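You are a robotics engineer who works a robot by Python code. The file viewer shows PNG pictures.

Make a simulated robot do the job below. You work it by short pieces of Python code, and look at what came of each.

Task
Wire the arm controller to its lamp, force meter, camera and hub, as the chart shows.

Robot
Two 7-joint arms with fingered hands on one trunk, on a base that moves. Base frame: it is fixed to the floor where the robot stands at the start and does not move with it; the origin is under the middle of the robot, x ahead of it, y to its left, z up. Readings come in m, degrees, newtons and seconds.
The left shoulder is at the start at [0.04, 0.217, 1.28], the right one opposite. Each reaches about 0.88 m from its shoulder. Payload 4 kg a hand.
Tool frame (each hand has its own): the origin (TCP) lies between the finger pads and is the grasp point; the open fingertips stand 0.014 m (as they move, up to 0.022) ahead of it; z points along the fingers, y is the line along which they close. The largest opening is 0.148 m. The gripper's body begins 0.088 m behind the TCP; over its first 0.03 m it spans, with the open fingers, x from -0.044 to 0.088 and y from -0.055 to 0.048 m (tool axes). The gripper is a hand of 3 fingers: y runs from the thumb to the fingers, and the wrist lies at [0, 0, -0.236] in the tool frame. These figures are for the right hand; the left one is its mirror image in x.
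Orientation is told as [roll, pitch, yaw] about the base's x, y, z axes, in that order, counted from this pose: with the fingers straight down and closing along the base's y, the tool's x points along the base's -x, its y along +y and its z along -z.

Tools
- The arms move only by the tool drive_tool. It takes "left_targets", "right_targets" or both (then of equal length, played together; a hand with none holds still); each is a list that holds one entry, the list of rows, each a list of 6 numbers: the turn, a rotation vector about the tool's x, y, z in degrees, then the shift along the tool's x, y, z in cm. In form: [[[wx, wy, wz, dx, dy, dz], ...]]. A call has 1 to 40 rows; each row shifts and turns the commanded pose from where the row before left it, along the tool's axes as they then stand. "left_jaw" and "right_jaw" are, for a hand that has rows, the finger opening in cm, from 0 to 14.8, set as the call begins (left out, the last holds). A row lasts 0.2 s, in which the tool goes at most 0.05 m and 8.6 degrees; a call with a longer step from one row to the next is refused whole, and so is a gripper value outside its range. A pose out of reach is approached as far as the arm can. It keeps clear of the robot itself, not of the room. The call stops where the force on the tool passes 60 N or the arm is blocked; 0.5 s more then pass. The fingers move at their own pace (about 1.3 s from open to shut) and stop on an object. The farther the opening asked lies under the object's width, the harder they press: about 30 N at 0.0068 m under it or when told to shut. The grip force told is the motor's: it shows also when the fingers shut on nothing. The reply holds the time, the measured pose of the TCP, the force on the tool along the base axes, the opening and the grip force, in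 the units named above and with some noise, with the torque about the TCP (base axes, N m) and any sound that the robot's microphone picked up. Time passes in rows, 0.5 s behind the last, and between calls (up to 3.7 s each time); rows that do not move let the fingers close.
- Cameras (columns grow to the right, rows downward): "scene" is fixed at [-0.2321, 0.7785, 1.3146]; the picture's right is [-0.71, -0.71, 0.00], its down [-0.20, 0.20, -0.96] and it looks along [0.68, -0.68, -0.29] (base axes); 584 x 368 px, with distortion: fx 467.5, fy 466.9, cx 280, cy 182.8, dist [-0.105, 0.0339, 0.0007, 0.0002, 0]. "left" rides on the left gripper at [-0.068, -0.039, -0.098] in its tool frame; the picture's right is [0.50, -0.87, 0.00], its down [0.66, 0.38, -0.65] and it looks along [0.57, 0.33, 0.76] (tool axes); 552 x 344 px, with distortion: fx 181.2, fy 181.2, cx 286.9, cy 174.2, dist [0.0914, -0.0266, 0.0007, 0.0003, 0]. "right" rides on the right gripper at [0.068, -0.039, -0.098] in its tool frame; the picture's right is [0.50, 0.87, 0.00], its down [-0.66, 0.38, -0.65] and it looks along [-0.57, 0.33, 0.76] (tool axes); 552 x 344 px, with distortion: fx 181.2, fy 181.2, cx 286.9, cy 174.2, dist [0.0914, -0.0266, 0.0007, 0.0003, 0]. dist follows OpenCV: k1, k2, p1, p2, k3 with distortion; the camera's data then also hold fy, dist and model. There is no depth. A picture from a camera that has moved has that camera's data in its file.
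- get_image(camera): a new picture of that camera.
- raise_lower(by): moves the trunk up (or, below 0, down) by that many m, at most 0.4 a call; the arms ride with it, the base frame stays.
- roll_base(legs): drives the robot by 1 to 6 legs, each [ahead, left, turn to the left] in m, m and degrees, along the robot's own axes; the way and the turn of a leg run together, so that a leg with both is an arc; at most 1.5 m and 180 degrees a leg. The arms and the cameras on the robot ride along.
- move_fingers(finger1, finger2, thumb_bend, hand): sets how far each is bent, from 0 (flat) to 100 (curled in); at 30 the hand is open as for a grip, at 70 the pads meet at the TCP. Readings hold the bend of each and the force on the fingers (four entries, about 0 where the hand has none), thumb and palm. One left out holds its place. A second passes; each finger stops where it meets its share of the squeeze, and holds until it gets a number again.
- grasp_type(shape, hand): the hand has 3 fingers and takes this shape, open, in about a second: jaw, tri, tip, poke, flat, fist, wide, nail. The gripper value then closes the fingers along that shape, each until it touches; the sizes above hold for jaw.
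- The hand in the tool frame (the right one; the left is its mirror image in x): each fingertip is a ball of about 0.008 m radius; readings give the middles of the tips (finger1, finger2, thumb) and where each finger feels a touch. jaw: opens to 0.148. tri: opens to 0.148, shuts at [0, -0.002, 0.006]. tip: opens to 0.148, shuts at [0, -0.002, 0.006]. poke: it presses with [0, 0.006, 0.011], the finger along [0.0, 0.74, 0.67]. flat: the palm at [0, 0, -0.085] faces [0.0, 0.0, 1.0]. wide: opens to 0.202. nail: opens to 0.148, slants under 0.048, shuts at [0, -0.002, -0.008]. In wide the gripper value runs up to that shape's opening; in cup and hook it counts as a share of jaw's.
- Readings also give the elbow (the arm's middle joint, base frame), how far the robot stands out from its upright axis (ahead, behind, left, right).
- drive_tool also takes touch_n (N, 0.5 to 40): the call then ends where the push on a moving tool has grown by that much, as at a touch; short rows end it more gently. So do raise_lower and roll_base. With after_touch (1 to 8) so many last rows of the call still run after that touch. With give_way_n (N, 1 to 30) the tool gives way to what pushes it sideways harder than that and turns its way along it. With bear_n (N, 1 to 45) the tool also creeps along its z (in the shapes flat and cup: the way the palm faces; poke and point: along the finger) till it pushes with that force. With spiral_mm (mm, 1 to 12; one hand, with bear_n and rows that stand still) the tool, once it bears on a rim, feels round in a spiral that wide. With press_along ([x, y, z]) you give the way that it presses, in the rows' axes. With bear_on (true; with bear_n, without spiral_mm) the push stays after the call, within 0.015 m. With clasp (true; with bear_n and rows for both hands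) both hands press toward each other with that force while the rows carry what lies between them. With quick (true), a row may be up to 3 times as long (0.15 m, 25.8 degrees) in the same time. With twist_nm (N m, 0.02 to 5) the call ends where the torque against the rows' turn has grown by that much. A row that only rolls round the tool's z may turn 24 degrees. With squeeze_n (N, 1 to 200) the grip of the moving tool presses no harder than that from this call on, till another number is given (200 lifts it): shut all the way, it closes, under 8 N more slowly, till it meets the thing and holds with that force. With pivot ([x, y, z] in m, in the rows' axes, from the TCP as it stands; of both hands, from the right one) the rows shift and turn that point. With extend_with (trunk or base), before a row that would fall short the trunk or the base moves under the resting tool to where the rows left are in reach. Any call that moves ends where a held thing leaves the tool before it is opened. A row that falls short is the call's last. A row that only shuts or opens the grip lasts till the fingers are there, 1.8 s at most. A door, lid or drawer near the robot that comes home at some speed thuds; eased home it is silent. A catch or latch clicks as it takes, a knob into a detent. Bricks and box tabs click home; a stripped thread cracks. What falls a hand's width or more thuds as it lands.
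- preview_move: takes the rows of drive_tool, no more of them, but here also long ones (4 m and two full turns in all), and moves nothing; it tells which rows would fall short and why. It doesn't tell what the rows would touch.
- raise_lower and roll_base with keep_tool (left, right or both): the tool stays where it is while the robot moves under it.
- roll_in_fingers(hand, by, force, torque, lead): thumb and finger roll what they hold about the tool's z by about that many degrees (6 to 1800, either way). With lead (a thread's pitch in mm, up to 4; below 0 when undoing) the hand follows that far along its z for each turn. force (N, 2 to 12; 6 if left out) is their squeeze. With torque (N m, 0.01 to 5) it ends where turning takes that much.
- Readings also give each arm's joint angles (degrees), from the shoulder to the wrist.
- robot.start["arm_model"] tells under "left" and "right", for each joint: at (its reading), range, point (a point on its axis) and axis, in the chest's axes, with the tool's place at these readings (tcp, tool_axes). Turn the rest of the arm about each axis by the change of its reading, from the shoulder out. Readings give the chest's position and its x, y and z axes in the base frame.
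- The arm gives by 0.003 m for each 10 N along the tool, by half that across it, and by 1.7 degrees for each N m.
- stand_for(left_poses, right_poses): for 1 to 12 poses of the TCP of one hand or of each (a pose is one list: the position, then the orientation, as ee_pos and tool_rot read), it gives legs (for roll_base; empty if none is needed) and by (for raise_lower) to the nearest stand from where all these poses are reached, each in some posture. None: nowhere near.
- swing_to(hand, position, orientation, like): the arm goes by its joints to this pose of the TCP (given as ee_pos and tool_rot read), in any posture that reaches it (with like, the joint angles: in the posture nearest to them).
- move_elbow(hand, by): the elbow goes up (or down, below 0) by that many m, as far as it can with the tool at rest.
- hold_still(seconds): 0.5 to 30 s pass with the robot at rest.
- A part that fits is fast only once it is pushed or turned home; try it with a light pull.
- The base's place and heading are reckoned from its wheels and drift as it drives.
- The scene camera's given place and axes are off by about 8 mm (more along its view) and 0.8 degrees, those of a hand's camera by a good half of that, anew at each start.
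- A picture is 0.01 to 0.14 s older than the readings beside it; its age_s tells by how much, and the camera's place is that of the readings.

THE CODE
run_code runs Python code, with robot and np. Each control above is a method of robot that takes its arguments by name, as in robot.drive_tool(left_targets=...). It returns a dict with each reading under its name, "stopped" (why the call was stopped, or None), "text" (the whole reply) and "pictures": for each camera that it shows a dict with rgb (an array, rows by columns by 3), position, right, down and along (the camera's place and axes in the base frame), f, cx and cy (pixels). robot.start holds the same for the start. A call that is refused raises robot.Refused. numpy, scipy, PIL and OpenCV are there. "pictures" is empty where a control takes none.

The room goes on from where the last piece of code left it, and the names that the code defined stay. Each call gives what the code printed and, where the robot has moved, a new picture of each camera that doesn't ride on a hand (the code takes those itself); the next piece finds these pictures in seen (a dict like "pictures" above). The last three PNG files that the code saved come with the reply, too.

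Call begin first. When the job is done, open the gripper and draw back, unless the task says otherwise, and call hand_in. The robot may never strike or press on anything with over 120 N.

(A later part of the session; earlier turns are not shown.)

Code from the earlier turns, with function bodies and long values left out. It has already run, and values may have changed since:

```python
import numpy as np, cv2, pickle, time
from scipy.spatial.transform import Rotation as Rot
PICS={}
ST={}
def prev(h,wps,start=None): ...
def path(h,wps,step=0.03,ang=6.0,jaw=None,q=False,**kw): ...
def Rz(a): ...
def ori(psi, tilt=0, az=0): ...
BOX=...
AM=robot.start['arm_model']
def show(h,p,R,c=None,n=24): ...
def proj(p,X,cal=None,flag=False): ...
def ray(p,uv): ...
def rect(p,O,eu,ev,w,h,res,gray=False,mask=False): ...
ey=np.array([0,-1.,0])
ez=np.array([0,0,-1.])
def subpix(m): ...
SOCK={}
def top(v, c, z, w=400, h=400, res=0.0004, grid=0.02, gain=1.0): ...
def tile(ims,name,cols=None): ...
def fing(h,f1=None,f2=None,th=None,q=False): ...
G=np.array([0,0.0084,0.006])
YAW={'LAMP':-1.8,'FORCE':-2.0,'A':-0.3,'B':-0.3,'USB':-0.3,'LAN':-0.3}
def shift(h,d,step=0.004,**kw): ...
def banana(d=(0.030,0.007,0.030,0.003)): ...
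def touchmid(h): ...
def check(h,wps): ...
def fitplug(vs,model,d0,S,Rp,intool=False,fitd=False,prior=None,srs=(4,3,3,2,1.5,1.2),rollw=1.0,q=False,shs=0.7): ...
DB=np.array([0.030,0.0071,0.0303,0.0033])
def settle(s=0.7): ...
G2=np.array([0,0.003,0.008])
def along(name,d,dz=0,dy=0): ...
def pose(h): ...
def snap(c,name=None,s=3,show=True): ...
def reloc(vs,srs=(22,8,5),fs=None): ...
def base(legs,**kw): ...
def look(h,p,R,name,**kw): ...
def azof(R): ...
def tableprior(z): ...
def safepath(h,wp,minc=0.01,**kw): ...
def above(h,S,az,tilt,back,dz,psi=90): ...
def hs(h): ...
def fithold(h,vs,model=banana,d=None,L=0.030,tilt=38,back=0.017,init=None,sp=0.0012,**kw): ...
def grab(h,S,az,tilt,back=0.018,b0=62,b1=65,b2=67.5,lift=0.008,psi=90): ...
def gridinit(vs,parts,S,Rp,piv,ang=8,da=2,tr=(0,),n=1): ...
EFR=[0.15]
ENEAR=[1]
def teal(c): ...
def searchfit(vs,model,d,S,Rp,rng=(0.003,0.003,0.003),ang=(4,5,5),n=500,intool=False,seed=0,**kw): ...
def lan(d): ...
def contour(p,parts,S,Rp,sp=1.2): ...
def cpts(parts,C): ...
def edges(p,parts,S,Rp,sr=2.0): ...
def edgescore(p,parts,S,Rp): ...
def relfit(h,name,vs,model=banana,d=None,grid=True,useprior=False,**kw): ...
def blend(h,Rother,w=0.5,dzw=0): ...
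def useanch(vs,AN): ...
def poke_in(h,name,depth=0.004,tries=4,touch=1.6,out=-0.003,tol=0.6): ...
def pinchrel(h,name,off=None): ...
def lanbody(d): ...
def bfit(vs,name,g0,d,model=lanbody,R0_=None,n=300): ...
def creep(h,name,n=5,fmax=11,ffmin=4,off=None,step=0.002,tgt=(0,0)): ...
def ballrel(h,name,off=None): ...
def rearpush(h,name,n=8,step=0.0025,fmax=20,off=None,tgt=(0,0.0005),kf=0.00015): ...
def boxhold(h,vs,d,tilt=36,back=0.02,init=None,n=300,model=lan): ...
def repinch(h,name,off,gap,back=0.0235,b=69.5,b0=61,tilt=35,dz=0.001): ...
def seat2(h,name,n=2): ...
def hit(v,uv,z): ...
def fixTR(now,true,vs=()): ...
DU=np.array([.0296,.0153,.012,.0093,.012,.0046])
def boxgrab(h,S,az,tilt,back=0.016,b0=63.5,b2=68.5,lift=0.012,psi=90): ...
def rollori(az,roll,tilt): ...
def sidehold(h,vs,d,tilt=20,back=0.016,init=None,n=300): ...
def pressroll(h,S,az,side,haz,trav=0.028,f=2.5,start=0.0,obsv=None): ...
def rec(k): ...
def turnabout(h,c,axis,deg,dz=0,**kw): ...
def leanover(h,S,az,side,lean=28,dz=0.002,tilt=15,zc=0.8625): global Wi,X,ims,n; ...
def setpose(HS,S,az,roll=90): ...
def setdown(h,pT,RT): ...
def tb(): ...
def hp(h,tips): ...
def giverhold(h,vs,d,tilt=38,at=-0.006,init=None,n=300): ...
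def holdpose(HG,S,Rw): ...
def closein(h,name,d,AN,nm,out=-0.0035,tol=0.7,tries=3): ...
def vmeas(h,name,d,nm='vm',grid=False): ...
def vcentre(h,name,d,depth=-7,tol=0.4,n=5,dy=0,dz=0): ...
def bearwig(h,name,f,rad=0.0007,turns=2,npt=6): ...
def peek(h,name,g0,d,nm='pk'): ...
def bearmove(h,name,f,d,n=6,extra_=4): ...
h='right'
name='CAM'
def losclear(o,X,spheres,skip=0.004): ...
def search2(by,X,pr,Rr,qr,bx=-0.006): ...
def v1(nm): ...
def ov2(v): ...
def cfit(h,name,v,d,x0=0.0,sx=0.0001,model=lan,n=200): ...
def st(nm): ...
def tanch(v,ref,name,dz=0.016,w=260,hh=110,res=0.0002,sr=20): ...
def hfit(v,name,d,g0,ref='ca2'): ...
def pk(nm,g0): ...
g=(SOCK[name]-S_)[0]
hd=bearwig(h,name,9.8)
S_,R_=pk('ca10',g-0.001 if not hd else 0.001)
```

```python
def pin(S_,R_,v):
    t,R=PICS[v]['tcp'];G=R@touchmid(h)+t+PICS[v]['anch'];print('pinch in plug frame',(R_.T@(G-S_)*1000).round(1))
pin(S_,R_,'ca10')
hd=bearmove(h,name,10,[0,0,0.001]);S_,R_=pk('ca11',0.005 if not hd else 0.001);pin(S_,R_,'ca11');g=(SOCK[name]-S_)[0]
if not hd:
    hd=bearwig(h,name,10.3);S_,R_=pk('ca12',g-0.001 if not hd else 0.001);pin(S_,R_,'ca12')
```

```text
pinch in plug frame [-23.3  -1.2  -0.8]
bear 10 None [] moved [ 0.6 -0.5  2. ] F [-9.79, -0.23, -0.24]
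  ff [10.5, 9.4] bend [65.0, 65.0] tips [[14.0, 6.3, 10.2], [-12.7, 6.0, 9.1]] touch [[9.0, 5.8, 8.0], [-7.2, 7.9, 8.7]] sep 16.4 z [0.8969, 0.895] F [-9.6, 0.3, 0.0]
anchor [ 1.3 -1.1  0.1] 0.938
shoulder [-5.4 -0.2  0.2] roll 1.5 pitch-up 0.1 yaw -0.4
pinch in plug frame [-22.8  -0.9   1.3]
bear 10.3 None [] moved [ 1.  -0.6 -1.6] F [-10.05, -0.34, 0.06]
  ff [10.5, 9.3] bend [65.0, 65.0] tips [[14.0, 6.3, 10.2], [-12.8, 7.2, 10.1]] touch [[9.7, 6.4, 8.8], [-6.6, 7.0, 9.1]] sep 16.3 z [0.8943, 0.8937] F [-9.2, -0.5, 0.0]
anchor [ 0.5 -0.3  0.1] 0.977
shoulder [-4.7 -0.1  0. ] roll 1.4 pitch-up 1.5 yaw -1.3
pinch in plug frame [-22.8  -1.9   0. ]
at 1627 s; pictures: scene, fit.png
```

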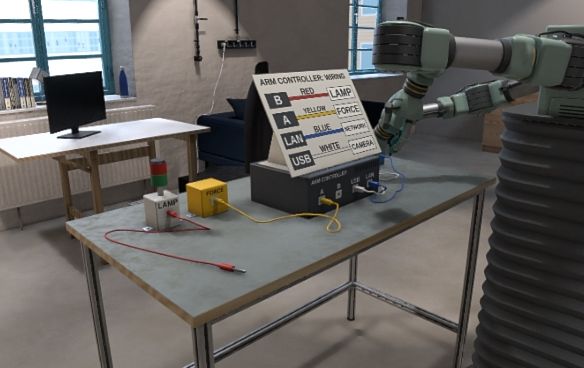

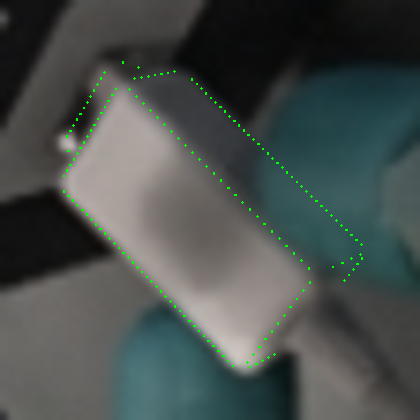

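```python
g=(SOCK[name]-S_)[0]
hd=bearmove(h,name,10.3,[0,-0.0006,0.0005])
if not hd: hd=bearwig(h,name,10.4)
S_,R_=pk('ca13',g-0.001 if not hd else 0.001);pin(S_,R_,'ca13')
```

```text
bear 10.3 None [] moved [-0.4  0.8  1.1] F [-10.74, 0.03, 0.16]
  ff [10.5, 9.6] bend [65.0, 65.0] tips [[14.0, 6.3, 10.2], [-12.8, 7.2, 10.1]] touch [[8.2, 5.4, 9.3], [-8.3, 6.9, 9.1]] sep 16.6 z [0.8957, 0.8948] F [-10.5, -0.1, 0.9]
bear 10.4 None [] moved [ 2.1 -0.5  1.2] F [-9.08, -0.59, -0.03]
  ff [10.2, 9.0] bend [65.0, 65.0] tips [[14.0, 6.3, 10.2], [-12.8, 7.2, 10.1]] touch [[9.1, 6.1, 9.0], [-6.4, 6.9, 8.8]] sep 15.5 z [0.8967, 0.8962] F [-10.1, -1.2, -0.4]
anchor [ 0.4 -0.6 -0.1] 0.975
shoulder [-2.4 -0.   0.3] roll 1.1 pitch-up -0.1 yaw -1.3
pinch in plug frame [-23.4  -1.7   1.4]
at 1634 s; pictures: scene, fit.png
```

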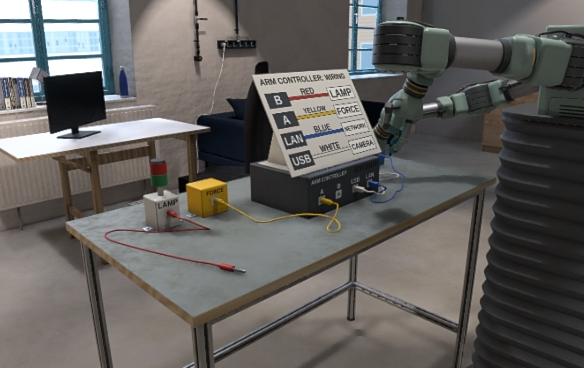

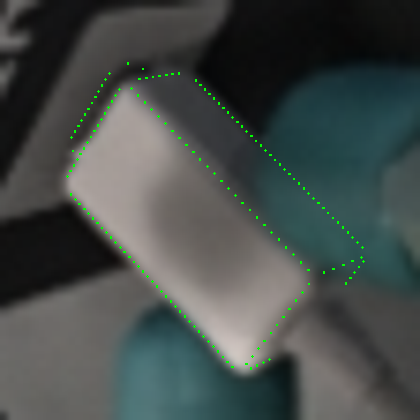

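```python
for i in range(3):
    hd=bearwig(h,name,10.4)
    S_,R_=pk('ca14',0.0015 if not hd else 0.0005);pin(S_,R_,'ca14')
    if hd: break
```

```text
>> ['heard: snap']
bear 10.4 None ['heard: snap'] moved [ 1.3 -0.3 -0.7] F [-10.13, -0.86, 0.64]
  ff [10.6, 9.0] bend [65.0, 65.0] tips [[14.0, 6.3, 10.2], [-12.8, 7.2, 10.1]] touch [[8.5, 5.7, 9.6], [-7.0, 7.1, 9.4]] sep 15.6 z [0.8958, 0.895] F [-10.2, 0.2, 0.5]
anchor [ 1.  -1.3 -0.3] 0.948
shoulder [-1.  -0.1  0.2] roll 1.9 pitch-up -0.5 yaw -0.3
pinch in plug frame [-22.4  -1.7  -0. ]
at 1637 s; pictures: scene, fit.png
```

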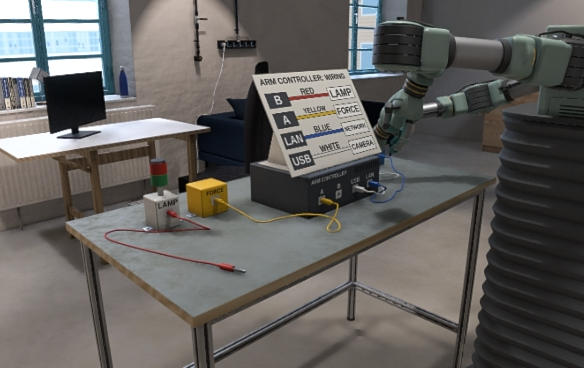

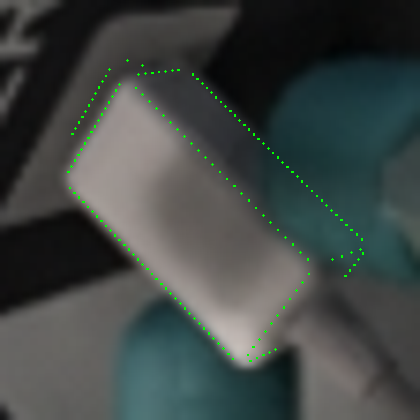

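```python
hd=bearwig(h,name,10.2,rad=0.0005);S_,R_=pk('ca15',0.0005);pin(S_,R_,'ca15')
hd=bearmove(h,name,10.2,[0,0,0]);S_,R_=pk('ca16',0.0005);pin(S_,R_,'ca16')
for i in range(4):
    shift(h,[-0.0015,0,0],step=0.001,q=True);settle(0.5);print(ST[h+'_mean force'])
    if ST[h+'_mean force'][0]>-2: break
S_,R_=pk('ca17',0.0005)
```

```text
bear 10.2 None [] moved [0. 0. 0.] F [-10.26, -0.79, 0.24]
  ff [10.5, 9.1] bend [65.0, 65.0] tips [[14.0, 6.3, 10.2], [-12.8, 7.2, 10.1]] touch [[9.2, 6.4, 8.4], [-6.5, 6.8, 8.7]] sep 15.7 z [0.8962, 0.8957] F [-10.4, -0.2, 0.9]
anchor [ 0.9 -1.3 -0.3] 0.95
shoulder [-0.7 -0.1  0.1] roll 1.6 pitch-up 0.7 yaw -1.5
pinch in plug frame [-23.4  -2.6   1.2]
bear 10.2 None [] moved [0. 0. 0.] F [-10.01, -0.54, 0.26]
  ff [10.5, 9.1] bend [65.0, 65.0] tips [[14.0, 6.3, 10.2], [-12.8, 7.2, 10.1]] touch [[8.6, 5.6, 9.0], [-7.6, 7.2, 9.1]] sep 16.3 z [0.8963, 0.8951] F [-10.2, -1.0, 0.4]
anchor [ 0.9 -1.3 -0.3] 0.951
shoulder [-0.9 -0.2  0.1] roll 1.2 pitch-up -0.4 yaw -1.0
pinch in plug frame [-22.8  -1.6   0.4]
[-7.03, -0.62, -0.03]
[-5.08, 0.11, -0.13]
[-2.28, -0.75, -0.27]
[0.09, -0.46, 0.15]
anchor [ 0.3 -0.5 -0.2] 0.966
shoulder [-0.5 -0.   0.2] roll 1.0 pitch-up -2.0 yaw -1.9
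at 1649 s; pictures: scene, fit.png
```

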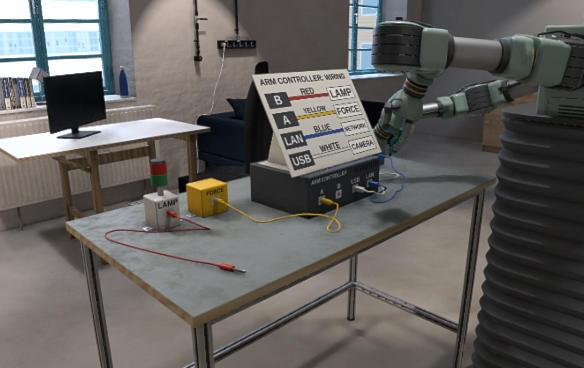

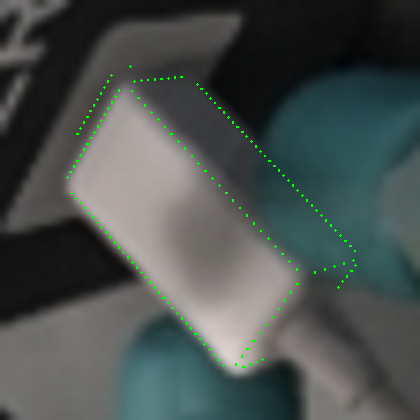

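```python
fing(h,60,60);t,R=pose(h)
wp=[(t+[-0.008,0,0.03],R),(t+[-0.03,-0.02,0.05],R)];check(h,wp)
path(h,wp,step=0.008,touch_n=3);settle(0.5)
BOX['cplug']=([0.70,-0.589,0.85],[0.758,-0.57,0.903])
snap(h,'ca18')
```

```text
bend [60.0, 60.0, 100.0] tips [[22.9, 13.1, 6.2], [-23.6, 13.1, 5.2], [-0.7, 28.2, -38.4]] ff [0.0, 0.1, 0.1, 0.0, 0.0, 0.1] g 0.0 F [-0.6, -0.5, 0.2] None
hand ('cam', 0.021) arm ('chart', 0.038) other arm 0.2 ik err 0.0 q [ 69.  12. -80.  70.  56. -82. -89.]
right t 1653.7 pos [ 0.6901 -0.6168  0.9538] rpy [-40.3, 0.1, 85.9] F [-0.2, 0.5, -0.9] T [-0.01, 0.01, 0.02] open 0.0374 g 0.1 | stopped: None
at 1654 s; pictures: scene, ca18.png
```

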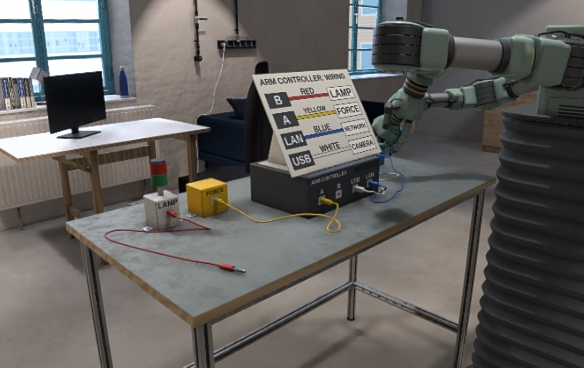

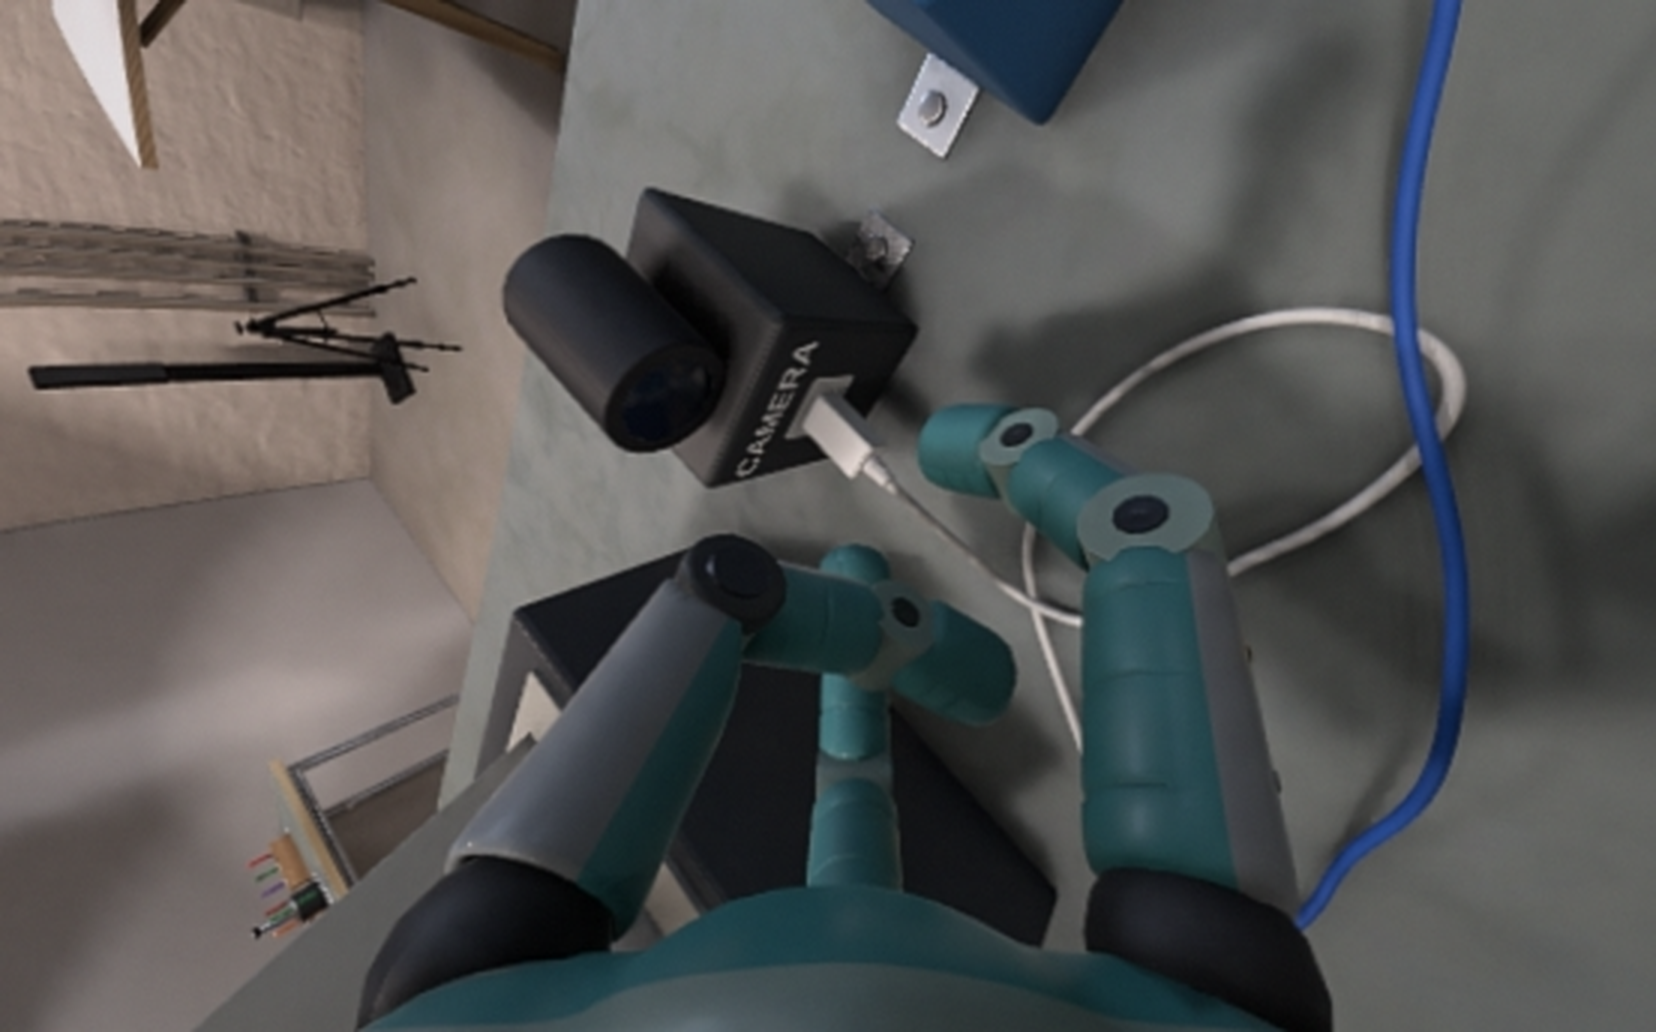

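```python
t,R=pose(h)
safepath(h,[(t+[-0.06,-0.04,0.05],R),((0.50,-0.72,1.05),ori(70,30,0)),((0.42,-0.76,1.07),ori(50,25,0))])
snap(h,'r1')
```

```text
hand ('cplug', 0.039) arm ('chart', 0.093) other arm 0.207 ik err 0.0001 q [  80.   53.  -77.  139.  104. -117.  -19.]
right t 1657.8 pos [ 0.4089 -0.7775  1.0692] rpy [-19.8, -16.0, 52.2] F [-0.3, -0.4, -0.4] T [0.04, -0.01, -0.02] open 0.0374 g 0.0 | stopped: None
at 1658 s; pictures: scene, r1.png
```

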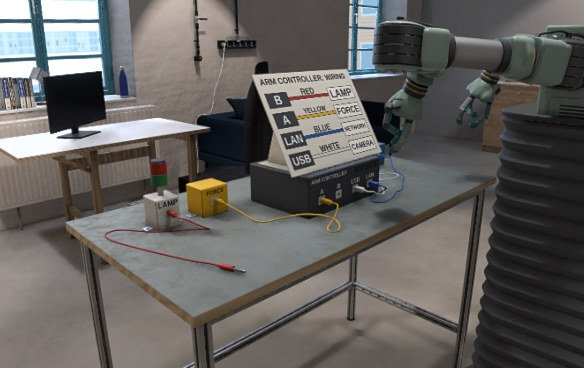

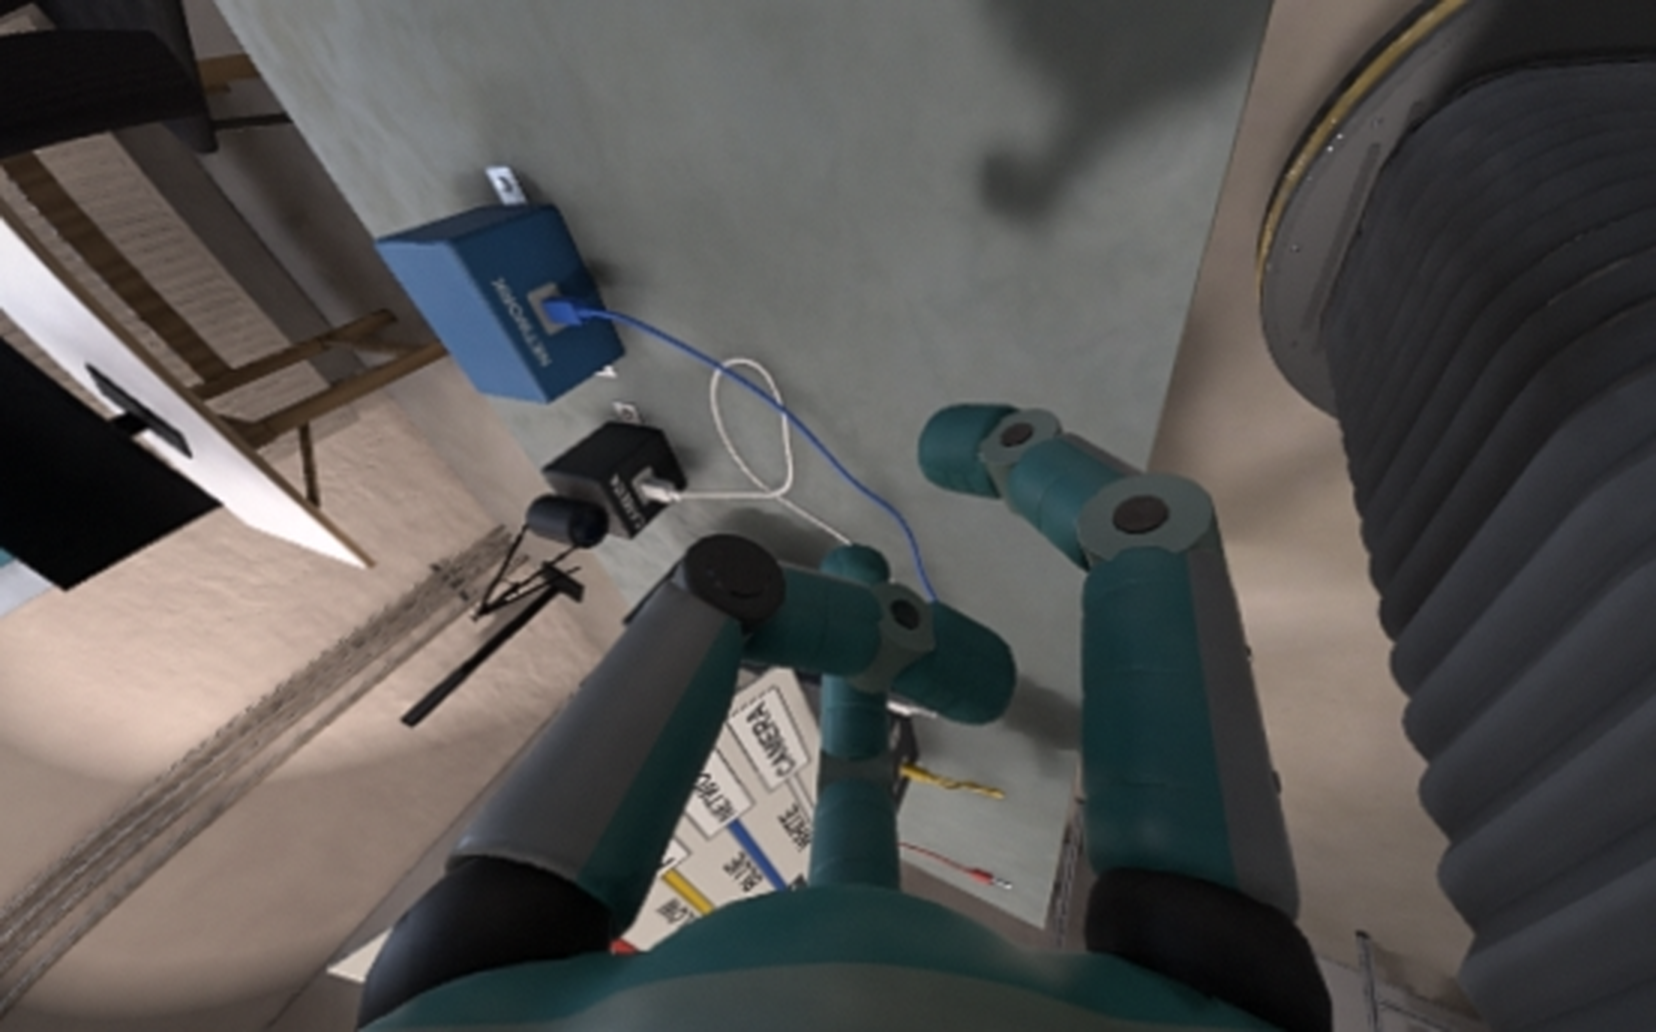

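```python
print(G,G2,AM['right']['range'])
SR=np.array([0.472,0.2195,0.857]);p,R=above('right',SR,-163,38,0.018,0.0);print(p)
for bx,by in ((0.0,0.48),(0.05,0.35),(0.05,0.48),(0.08,0.42)):
    print(bx,by);show('right',p,R,c=np.array([bx,by,1.28]))
```

```text
[0.     0.0084 0.006 ] [0.    0.003 0.008] [[-66.0, 170.0], [-23.0, 147.0], [-147.0, 147.0], [2.0, 144.0], [-164.0, 164.0], [-164.0, 164.0], [-172.0, 172.0]]
[0.4864 0.2239 0.8699]
0.0 0.48
right [0.4864 0.2239 0.8699] 17
    1 [ 61.  13. -59.  35. 162. 163. 107.] [0.36 0.21 1.12]
    1 [ 61.  13. -59.  35. 162. 163. 107.] [0.36 0.21 1.12]
    25 [  69.   15.  -89.   35.  138. -139.   58.] [0.37 0.2  1.15]
    25 [  69.   15.  -89.   35.  138. -139.   58.] [0.37 0.2  1.15]
0.05 0.35
right [0.4864 0.2239 0.8699] 6
    7 [  63.   10.  -80.   54. -157.  148.  149.] [0.41 0.1  1.12]
    7 [  63.   10.  -80.   54. -157.  148.  149.] [0.41 0.1  1.12]
    20 [  64.   10.  -83.   54.  143. -144.   86.] [0.42 0.1  1.13]
    19 [  69.   11.  -95.   54.  145. -132.   77.] [0.42 0.1  1.15]
0.05 0.48
right [0.4864 0.2239 0.8699] 9
    0 [  61.   25.  -77.   61. -164.  152.  136.] [0.39 0.13 1.12]
    0 [  61.   25.  -77.   61. -164.  152.  136.] [0.39 0.13 1.12]
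    23 [  68.   26.  -91.   61.  141. -136.   71.] [0.4  0.13 1.15]
    17 [  79.   23. -117.   61.  147. -114.   56.] [0.42 0.14 1.2 ]
0.08 0.42
right [0.4864 0.2239 0.8699] 6
    5 [  60.   23.  -78.   71. -159.  151.  150.] [0.42 0.09 1.11]
    5 [  60.   23.  -78.   71. -159.  151.  150.] [0.42 0.09 1.11]
    21 [  68.   24.  -94.   71.  143. -131.   80.] [0.44 0.08 1.15]
    17 [  80.   21. -118.   71.  147. -109.   64.] [0.46 0.1  1.21]
at 1658 s; pictures: none, as the robot has not moved
```

```python
base([[0.0,0.62,0]],touch_n=6);tb()
look('right',(0.47,-0.16,1.05),ori(30,25,10),'c1')
look('right',(0.46,-0.22,1.05),ori(60,25,0),'c2')
reloc(['c1','c2']);tb()
snap('left','l1')
```

```text
base [-0.0029, 0.0832, -0.4] None [0.456, 0.276, 0.58, 0.558]
  true [-0.001  0.092] 0.0
right t 1671.7 pos [ 0.4676 -0.18    1.0517] rpy [-12.9, -21.4, 41.8] F [-0.5, 0.0, -1.0] T [0.02, 0.01, 0.01] open 0.037 g 0.1 | stopped: None
right t 1673.6 pos [ 0.4564 -0.2349  1.0462] rpy [-22.3, -12.3, 61.9] F [0.2, 0.6, -0.1] T [-0.03, -0.04, 0.0] open 0.0374 g 0.1 | stopped: None
26 corr mm,deg [-0.21 -2.37 -2.06  0.26] med px 0.15
26 corr mm,deg [-0.01 -0.    0.   -0.01] med px 0.14
26 corr mm,deg [ 0.  0. -0.  0.] med px 0.14
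  true [-0.002  0.086] 0.3
at 1674 s; pictures: scene, l1.png
```

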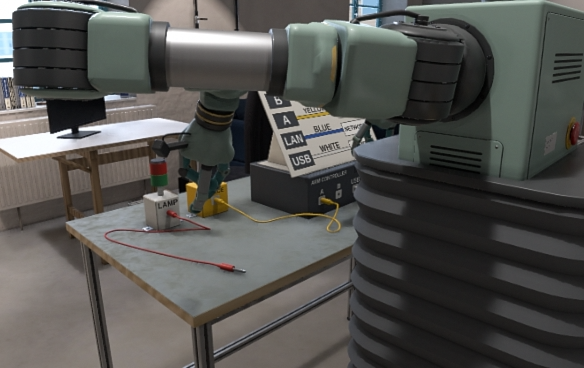

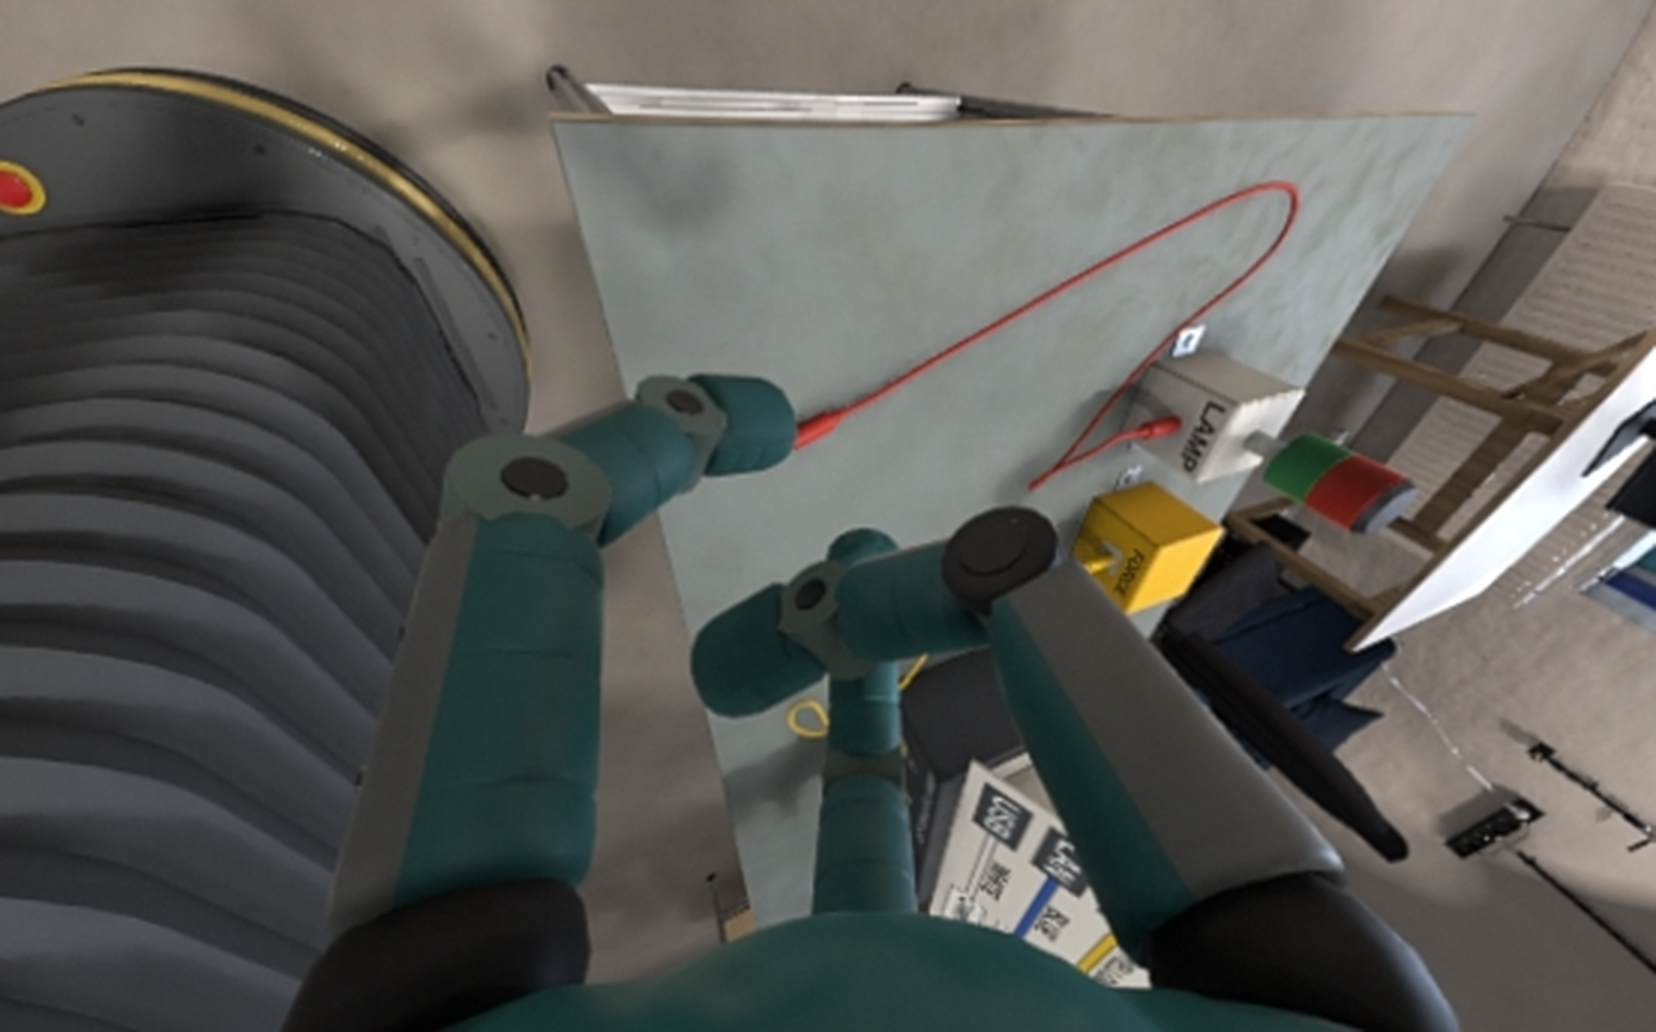

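```python
base([[0.035,0.37,0]],touch_n=6);tb();print(pose('right')[0],pose('left')[0])
look('right',(0.48,0.0,1.06),ori(60,25,-40),'c1')
reloc(['c1']);tb()
snap('right','r1')
```

```text
base [0.0304, 0.4514, -0.2] None [0.485, 0.276, 0.579, 0.611]
  true [0.031 0.462] 0.5
[0.4941 0.1577 1.0448] [0.4586 0.7123 1.0583]
right t 1684.7 pos [ 0.478 -0.012  1.061] rpy [-22.3, -12.4, 21.6] F [0.6, -0.2, -0.3] T [0.01, 0.01, 0.03] open 0.0372 g 0.1 | stopped: None
6 corr mm,deg [ 0.56 -0.68  0.12 -0.04] med px 0.04
6 corr mm,deg [-0.04  0.07  0.05  0.03] med px 0.04
6 corr mm,deg [-0.02  0.02  0.03  0.01] med px 0.03
  true [0.032 0.461] 0.5
at 1685 s; pictures: scene, r1.png
```

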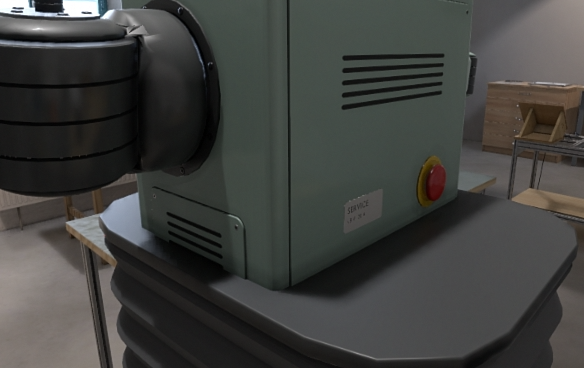

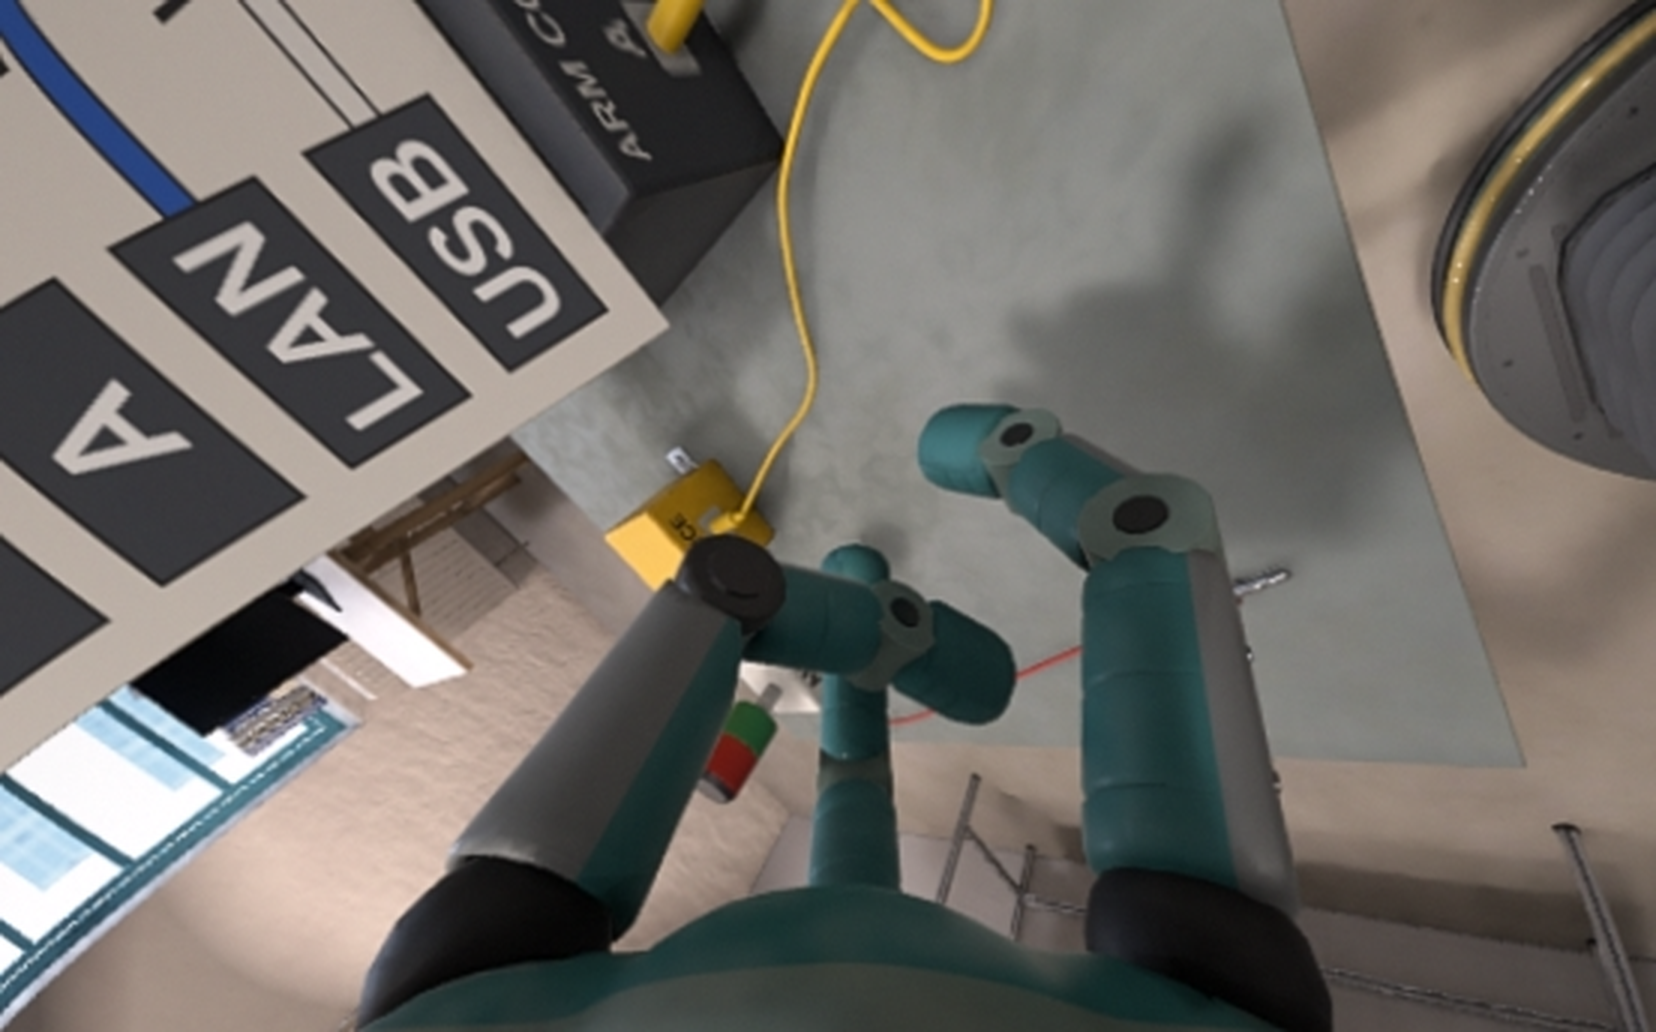

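```python
h='right';name='B'
wp=[((0.49,0.12,1.02),ori(80,25,-100)),above(h,SR,-163,38,0.018,0.08)]
check(h,wp+[above(h,SR,-163,38,0.018,0.0)]);prev(h,wp+[above(h,SR,-163,38,0.018,0.0)])
safepath(h,wp);settle(0.5);print(ST['right_joint angles'])
snap(h,'rp1')
```

```text
hand ('table', -0.001) arm ('lamp2', 0.12) other arm 0.335 ik err 0.0002 q [  75.   21. -109.   54.  146. -123.   59.]
every row is in reach
right fingertips at the last pose, as now bent (base frame): [[0.489, 0.234, 0.857], [0.501, 0.19, 0.857], [0.532, 0.222, 0.882]]
hand ('table', 0.079) arm ('lamp2', 0.147) other arm 0.335 ik err 0.0 q [  85.   24. -112.   65.  156. -128.   67.]
right t 1690.1 pos [0.4883 0.2092 0.9492] rpy [-38.1, 0.2, -73.7] F [0.1, 0.1, -0.2] T [-0.02, 0.02, 0.05] open 0.0372 g 0.0 | stopped: None
[85.4, 25.4, -111.8, 66.6, 155.7, -126.7, 67.4]
at 1691 s; pictures: scene, rp1.png
```

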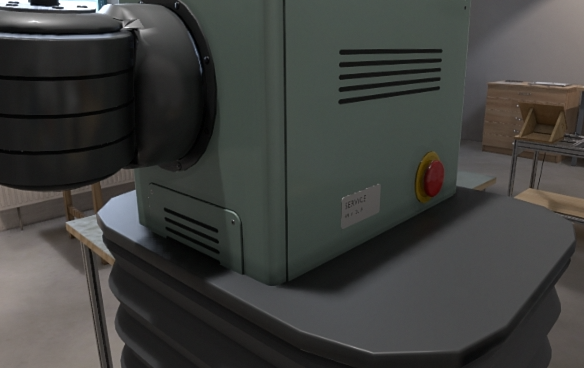

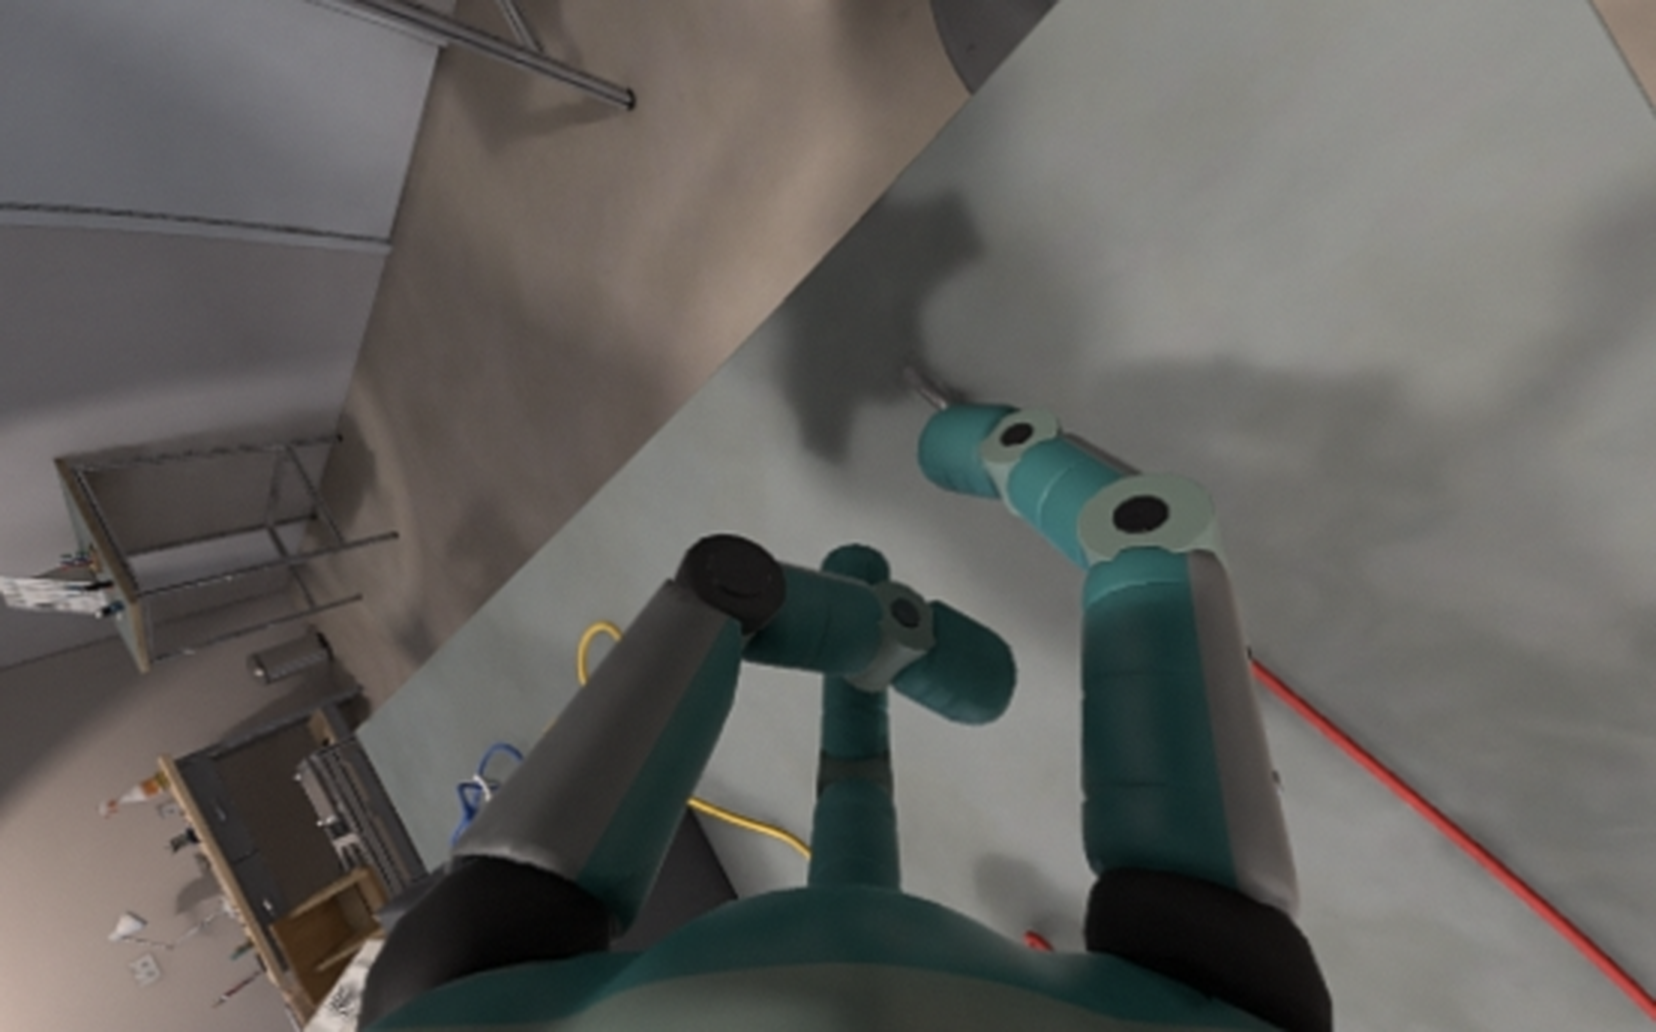

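```python
p,R=above(h,SR,-163,38,0.018+0.035,0.05);look(h,p,R,'rp2',step=0.012)
p,R=above(h,SR,-163,38,0.018,0.022);look(h,p,R,'rp3',step=0.008)
S_,R_=gridinit(['rp2','rp3'],banana(DB),SR,Rz(-163),SR,ang=4,tr=(-0.003,0,0.003))
S_,R_,_=fitplug(['rp2','rp3'],banana,DB,S_,R_,prior=tableprior(0.857));print(azof(R_))
tile([top('rp2',SR,0.857,res=0.0003),top('rp3',SR,0.857,res=0.0003)],'top.png',2)
```

```text
right t 1692.0 pos [0.5219 0.2202 0.9188] rpy [-38.3, 0.3, -73.7] F [-0.2, -0.9, 1.2] T [-0.01, 0.01, -0.01] open 0.0372 g 0.0 | stopped: None
right t 1694.2 pos [0.4893 0.2117 0.8924] rpy [-38.1, -0.3, -74.2] F [0.5, 0.1, -0.3] T [0.01, -0.02, -0.01] open 0.0371 g 0.2 | stopped: None
init [((17.941), (4.0), (-4.0), (0.0)), ((17.624), (4.0), (-2.0), (0.0)), ((17.532), (-2.0), (2.0), (0.0))]
S [470.7 220.9 856.7] dir [-0.9482 -0.3177 -0.0039] d [30.   7.1 30.3  3.3] n [97, 92] med px 0.22 sd [0.52 0.56 0.45 1.   0.84 0.47] shift [[1.0, -0.4], [-0.5, 0.1]]
-161.47438520921094
at 1695 s; pictures: scene, fit.png, top.png
```

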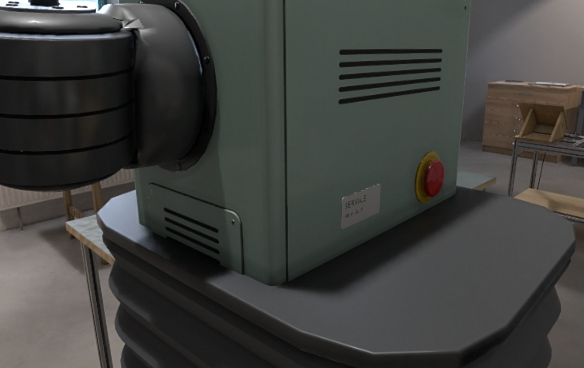

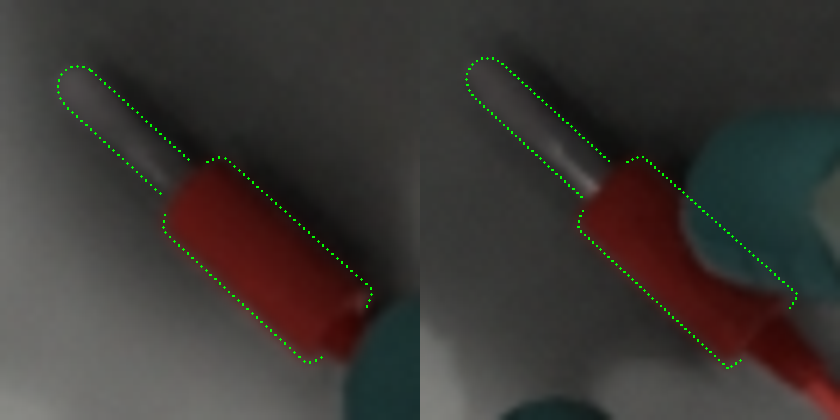

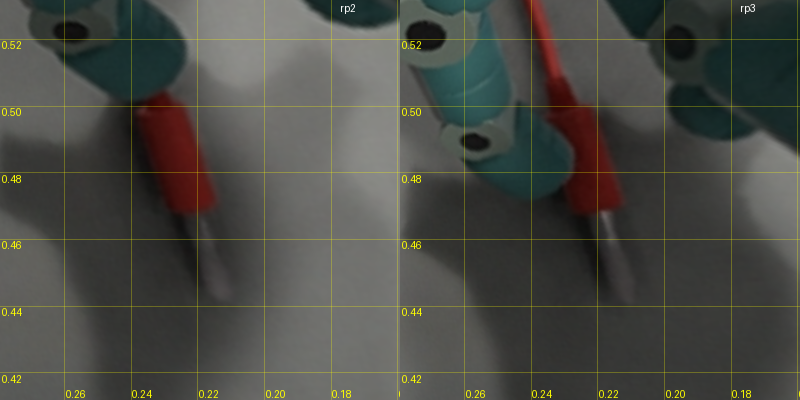

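```python
ENEAR[0]=0;EFR[0]=0.3
SR=S_.copy();AZ=-162.2
grab(h,SR,AZ,38,0.018)
snap(h,'rp4',show=False);fithold(h,['rp4'])
```

```text
>> ['stopped in row 9 (right hand): the force on the tool changed by as much as was asked; the commanded pose now l']
down err [0.3 0.4 1.7] tips z [0.8598 0.8601] F [0.4, -0.14, 0.59] ff [0.2, 0.1, 0.0]
  >> ['stopped in row 6 (right hand): the force on the tool changed by as much as was asked; the commanded pose now l']
  ff [1.3, 3.7] bend [64.0, 65.0] tips [[14.7, 9.1, 7.0], [-13.8, 7.7, 6.9]] touch [[12.2, 12.5, 15.9], [-10.4, 11.8, 15.8]] sep 22.6 z [0.8508, 0.8513] F [1.7, 0.4, 4.4]
  ff [8.6, 7.2] bend [65.0, 67.0] tips [[14.3, 10.4, 6.0], [-9.8, 8.0, 6.9]] touch [[9.5, 11.0, 8.7], [-4.0, 9.0, 7.5]] sep 13.7 z [0.857, 0.8592] F [-1.1, -1.9, 4.7]
  ff [5.3, 5.1] bend [61.0, 69.0] tips [[15.8, 17.7, 6.8], [-5.9, 8.3, 5.8]] touch [[10.7, 16.2, 7.6], [-1.9, 11.1, 6.8]] sep 13.6 z [0.8607, 0.8645] F [0.1, -0.2, -0.5]
S [ 8.8  0.1 20.1] dir [ 0.2274 -0.7026  0.6743] d [30.   7.1 30.3  3.3] n [40] med px 0.14 sd [0.67 0.73 0.84 1.   3.39 2.07] shift [[-0.0, 0.0]]
tip(tool) mm [ 15.6 -21.   40.3] roll 0.4 pitch-up -5.7 yaw -13.2
pinch [-19.2  -0.   -0.1]
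at 1706 s; pictures: scene, fit.png
```

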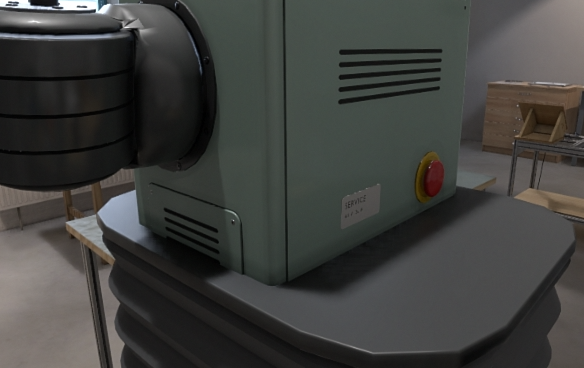

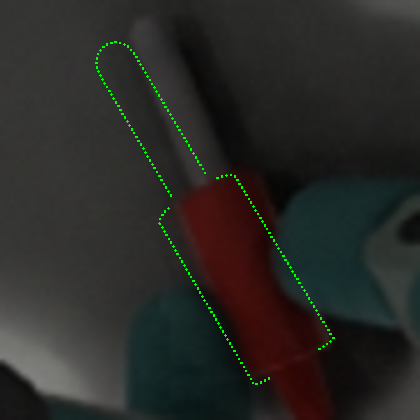

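```python
r=shift(h,[0,0,-0.008],step=0.001,touch_n=1.5,q=True);settle(0.5);hs(h)
fing(h,61,61);shift(h,[0,0,0.022],step=0.004,q=True);settle(0.5)
snap(h,'rp5',show=False)
tile([top('rp5',SR,0.857,res=0.0003,gain=1.6)],'top.png',1)
```

```text
>> ['stopped in row 3 (right hand): the force on the tool changed by as much as was asked; the commanded pose now l']
  ff [5.3, 5.1] bend [61.0, 69.0] tips [[15.8, 19.1, 7.5], [-5.9, 8.3, 5.8]] touch [[11.6, 15.4, 7.5], [-2.6, 11.3, 7.5]] sep 14.8 z [0.8614, 0.8639] F [0.6, 0.6, -0.3]
bend [61.0, 61.0, 100.0] tips [[21.7, 12.0, 5.5], [-21.1, 13.1, 6.1], [0.8, 27.8, -38.8]] ff [0.1, 0.1, 0.0, 0.1, 0.0, 0.1] g 0.1 F [0.5, 0.3, -0.6] None
at 1711 s; pictures: scene, top.png
```

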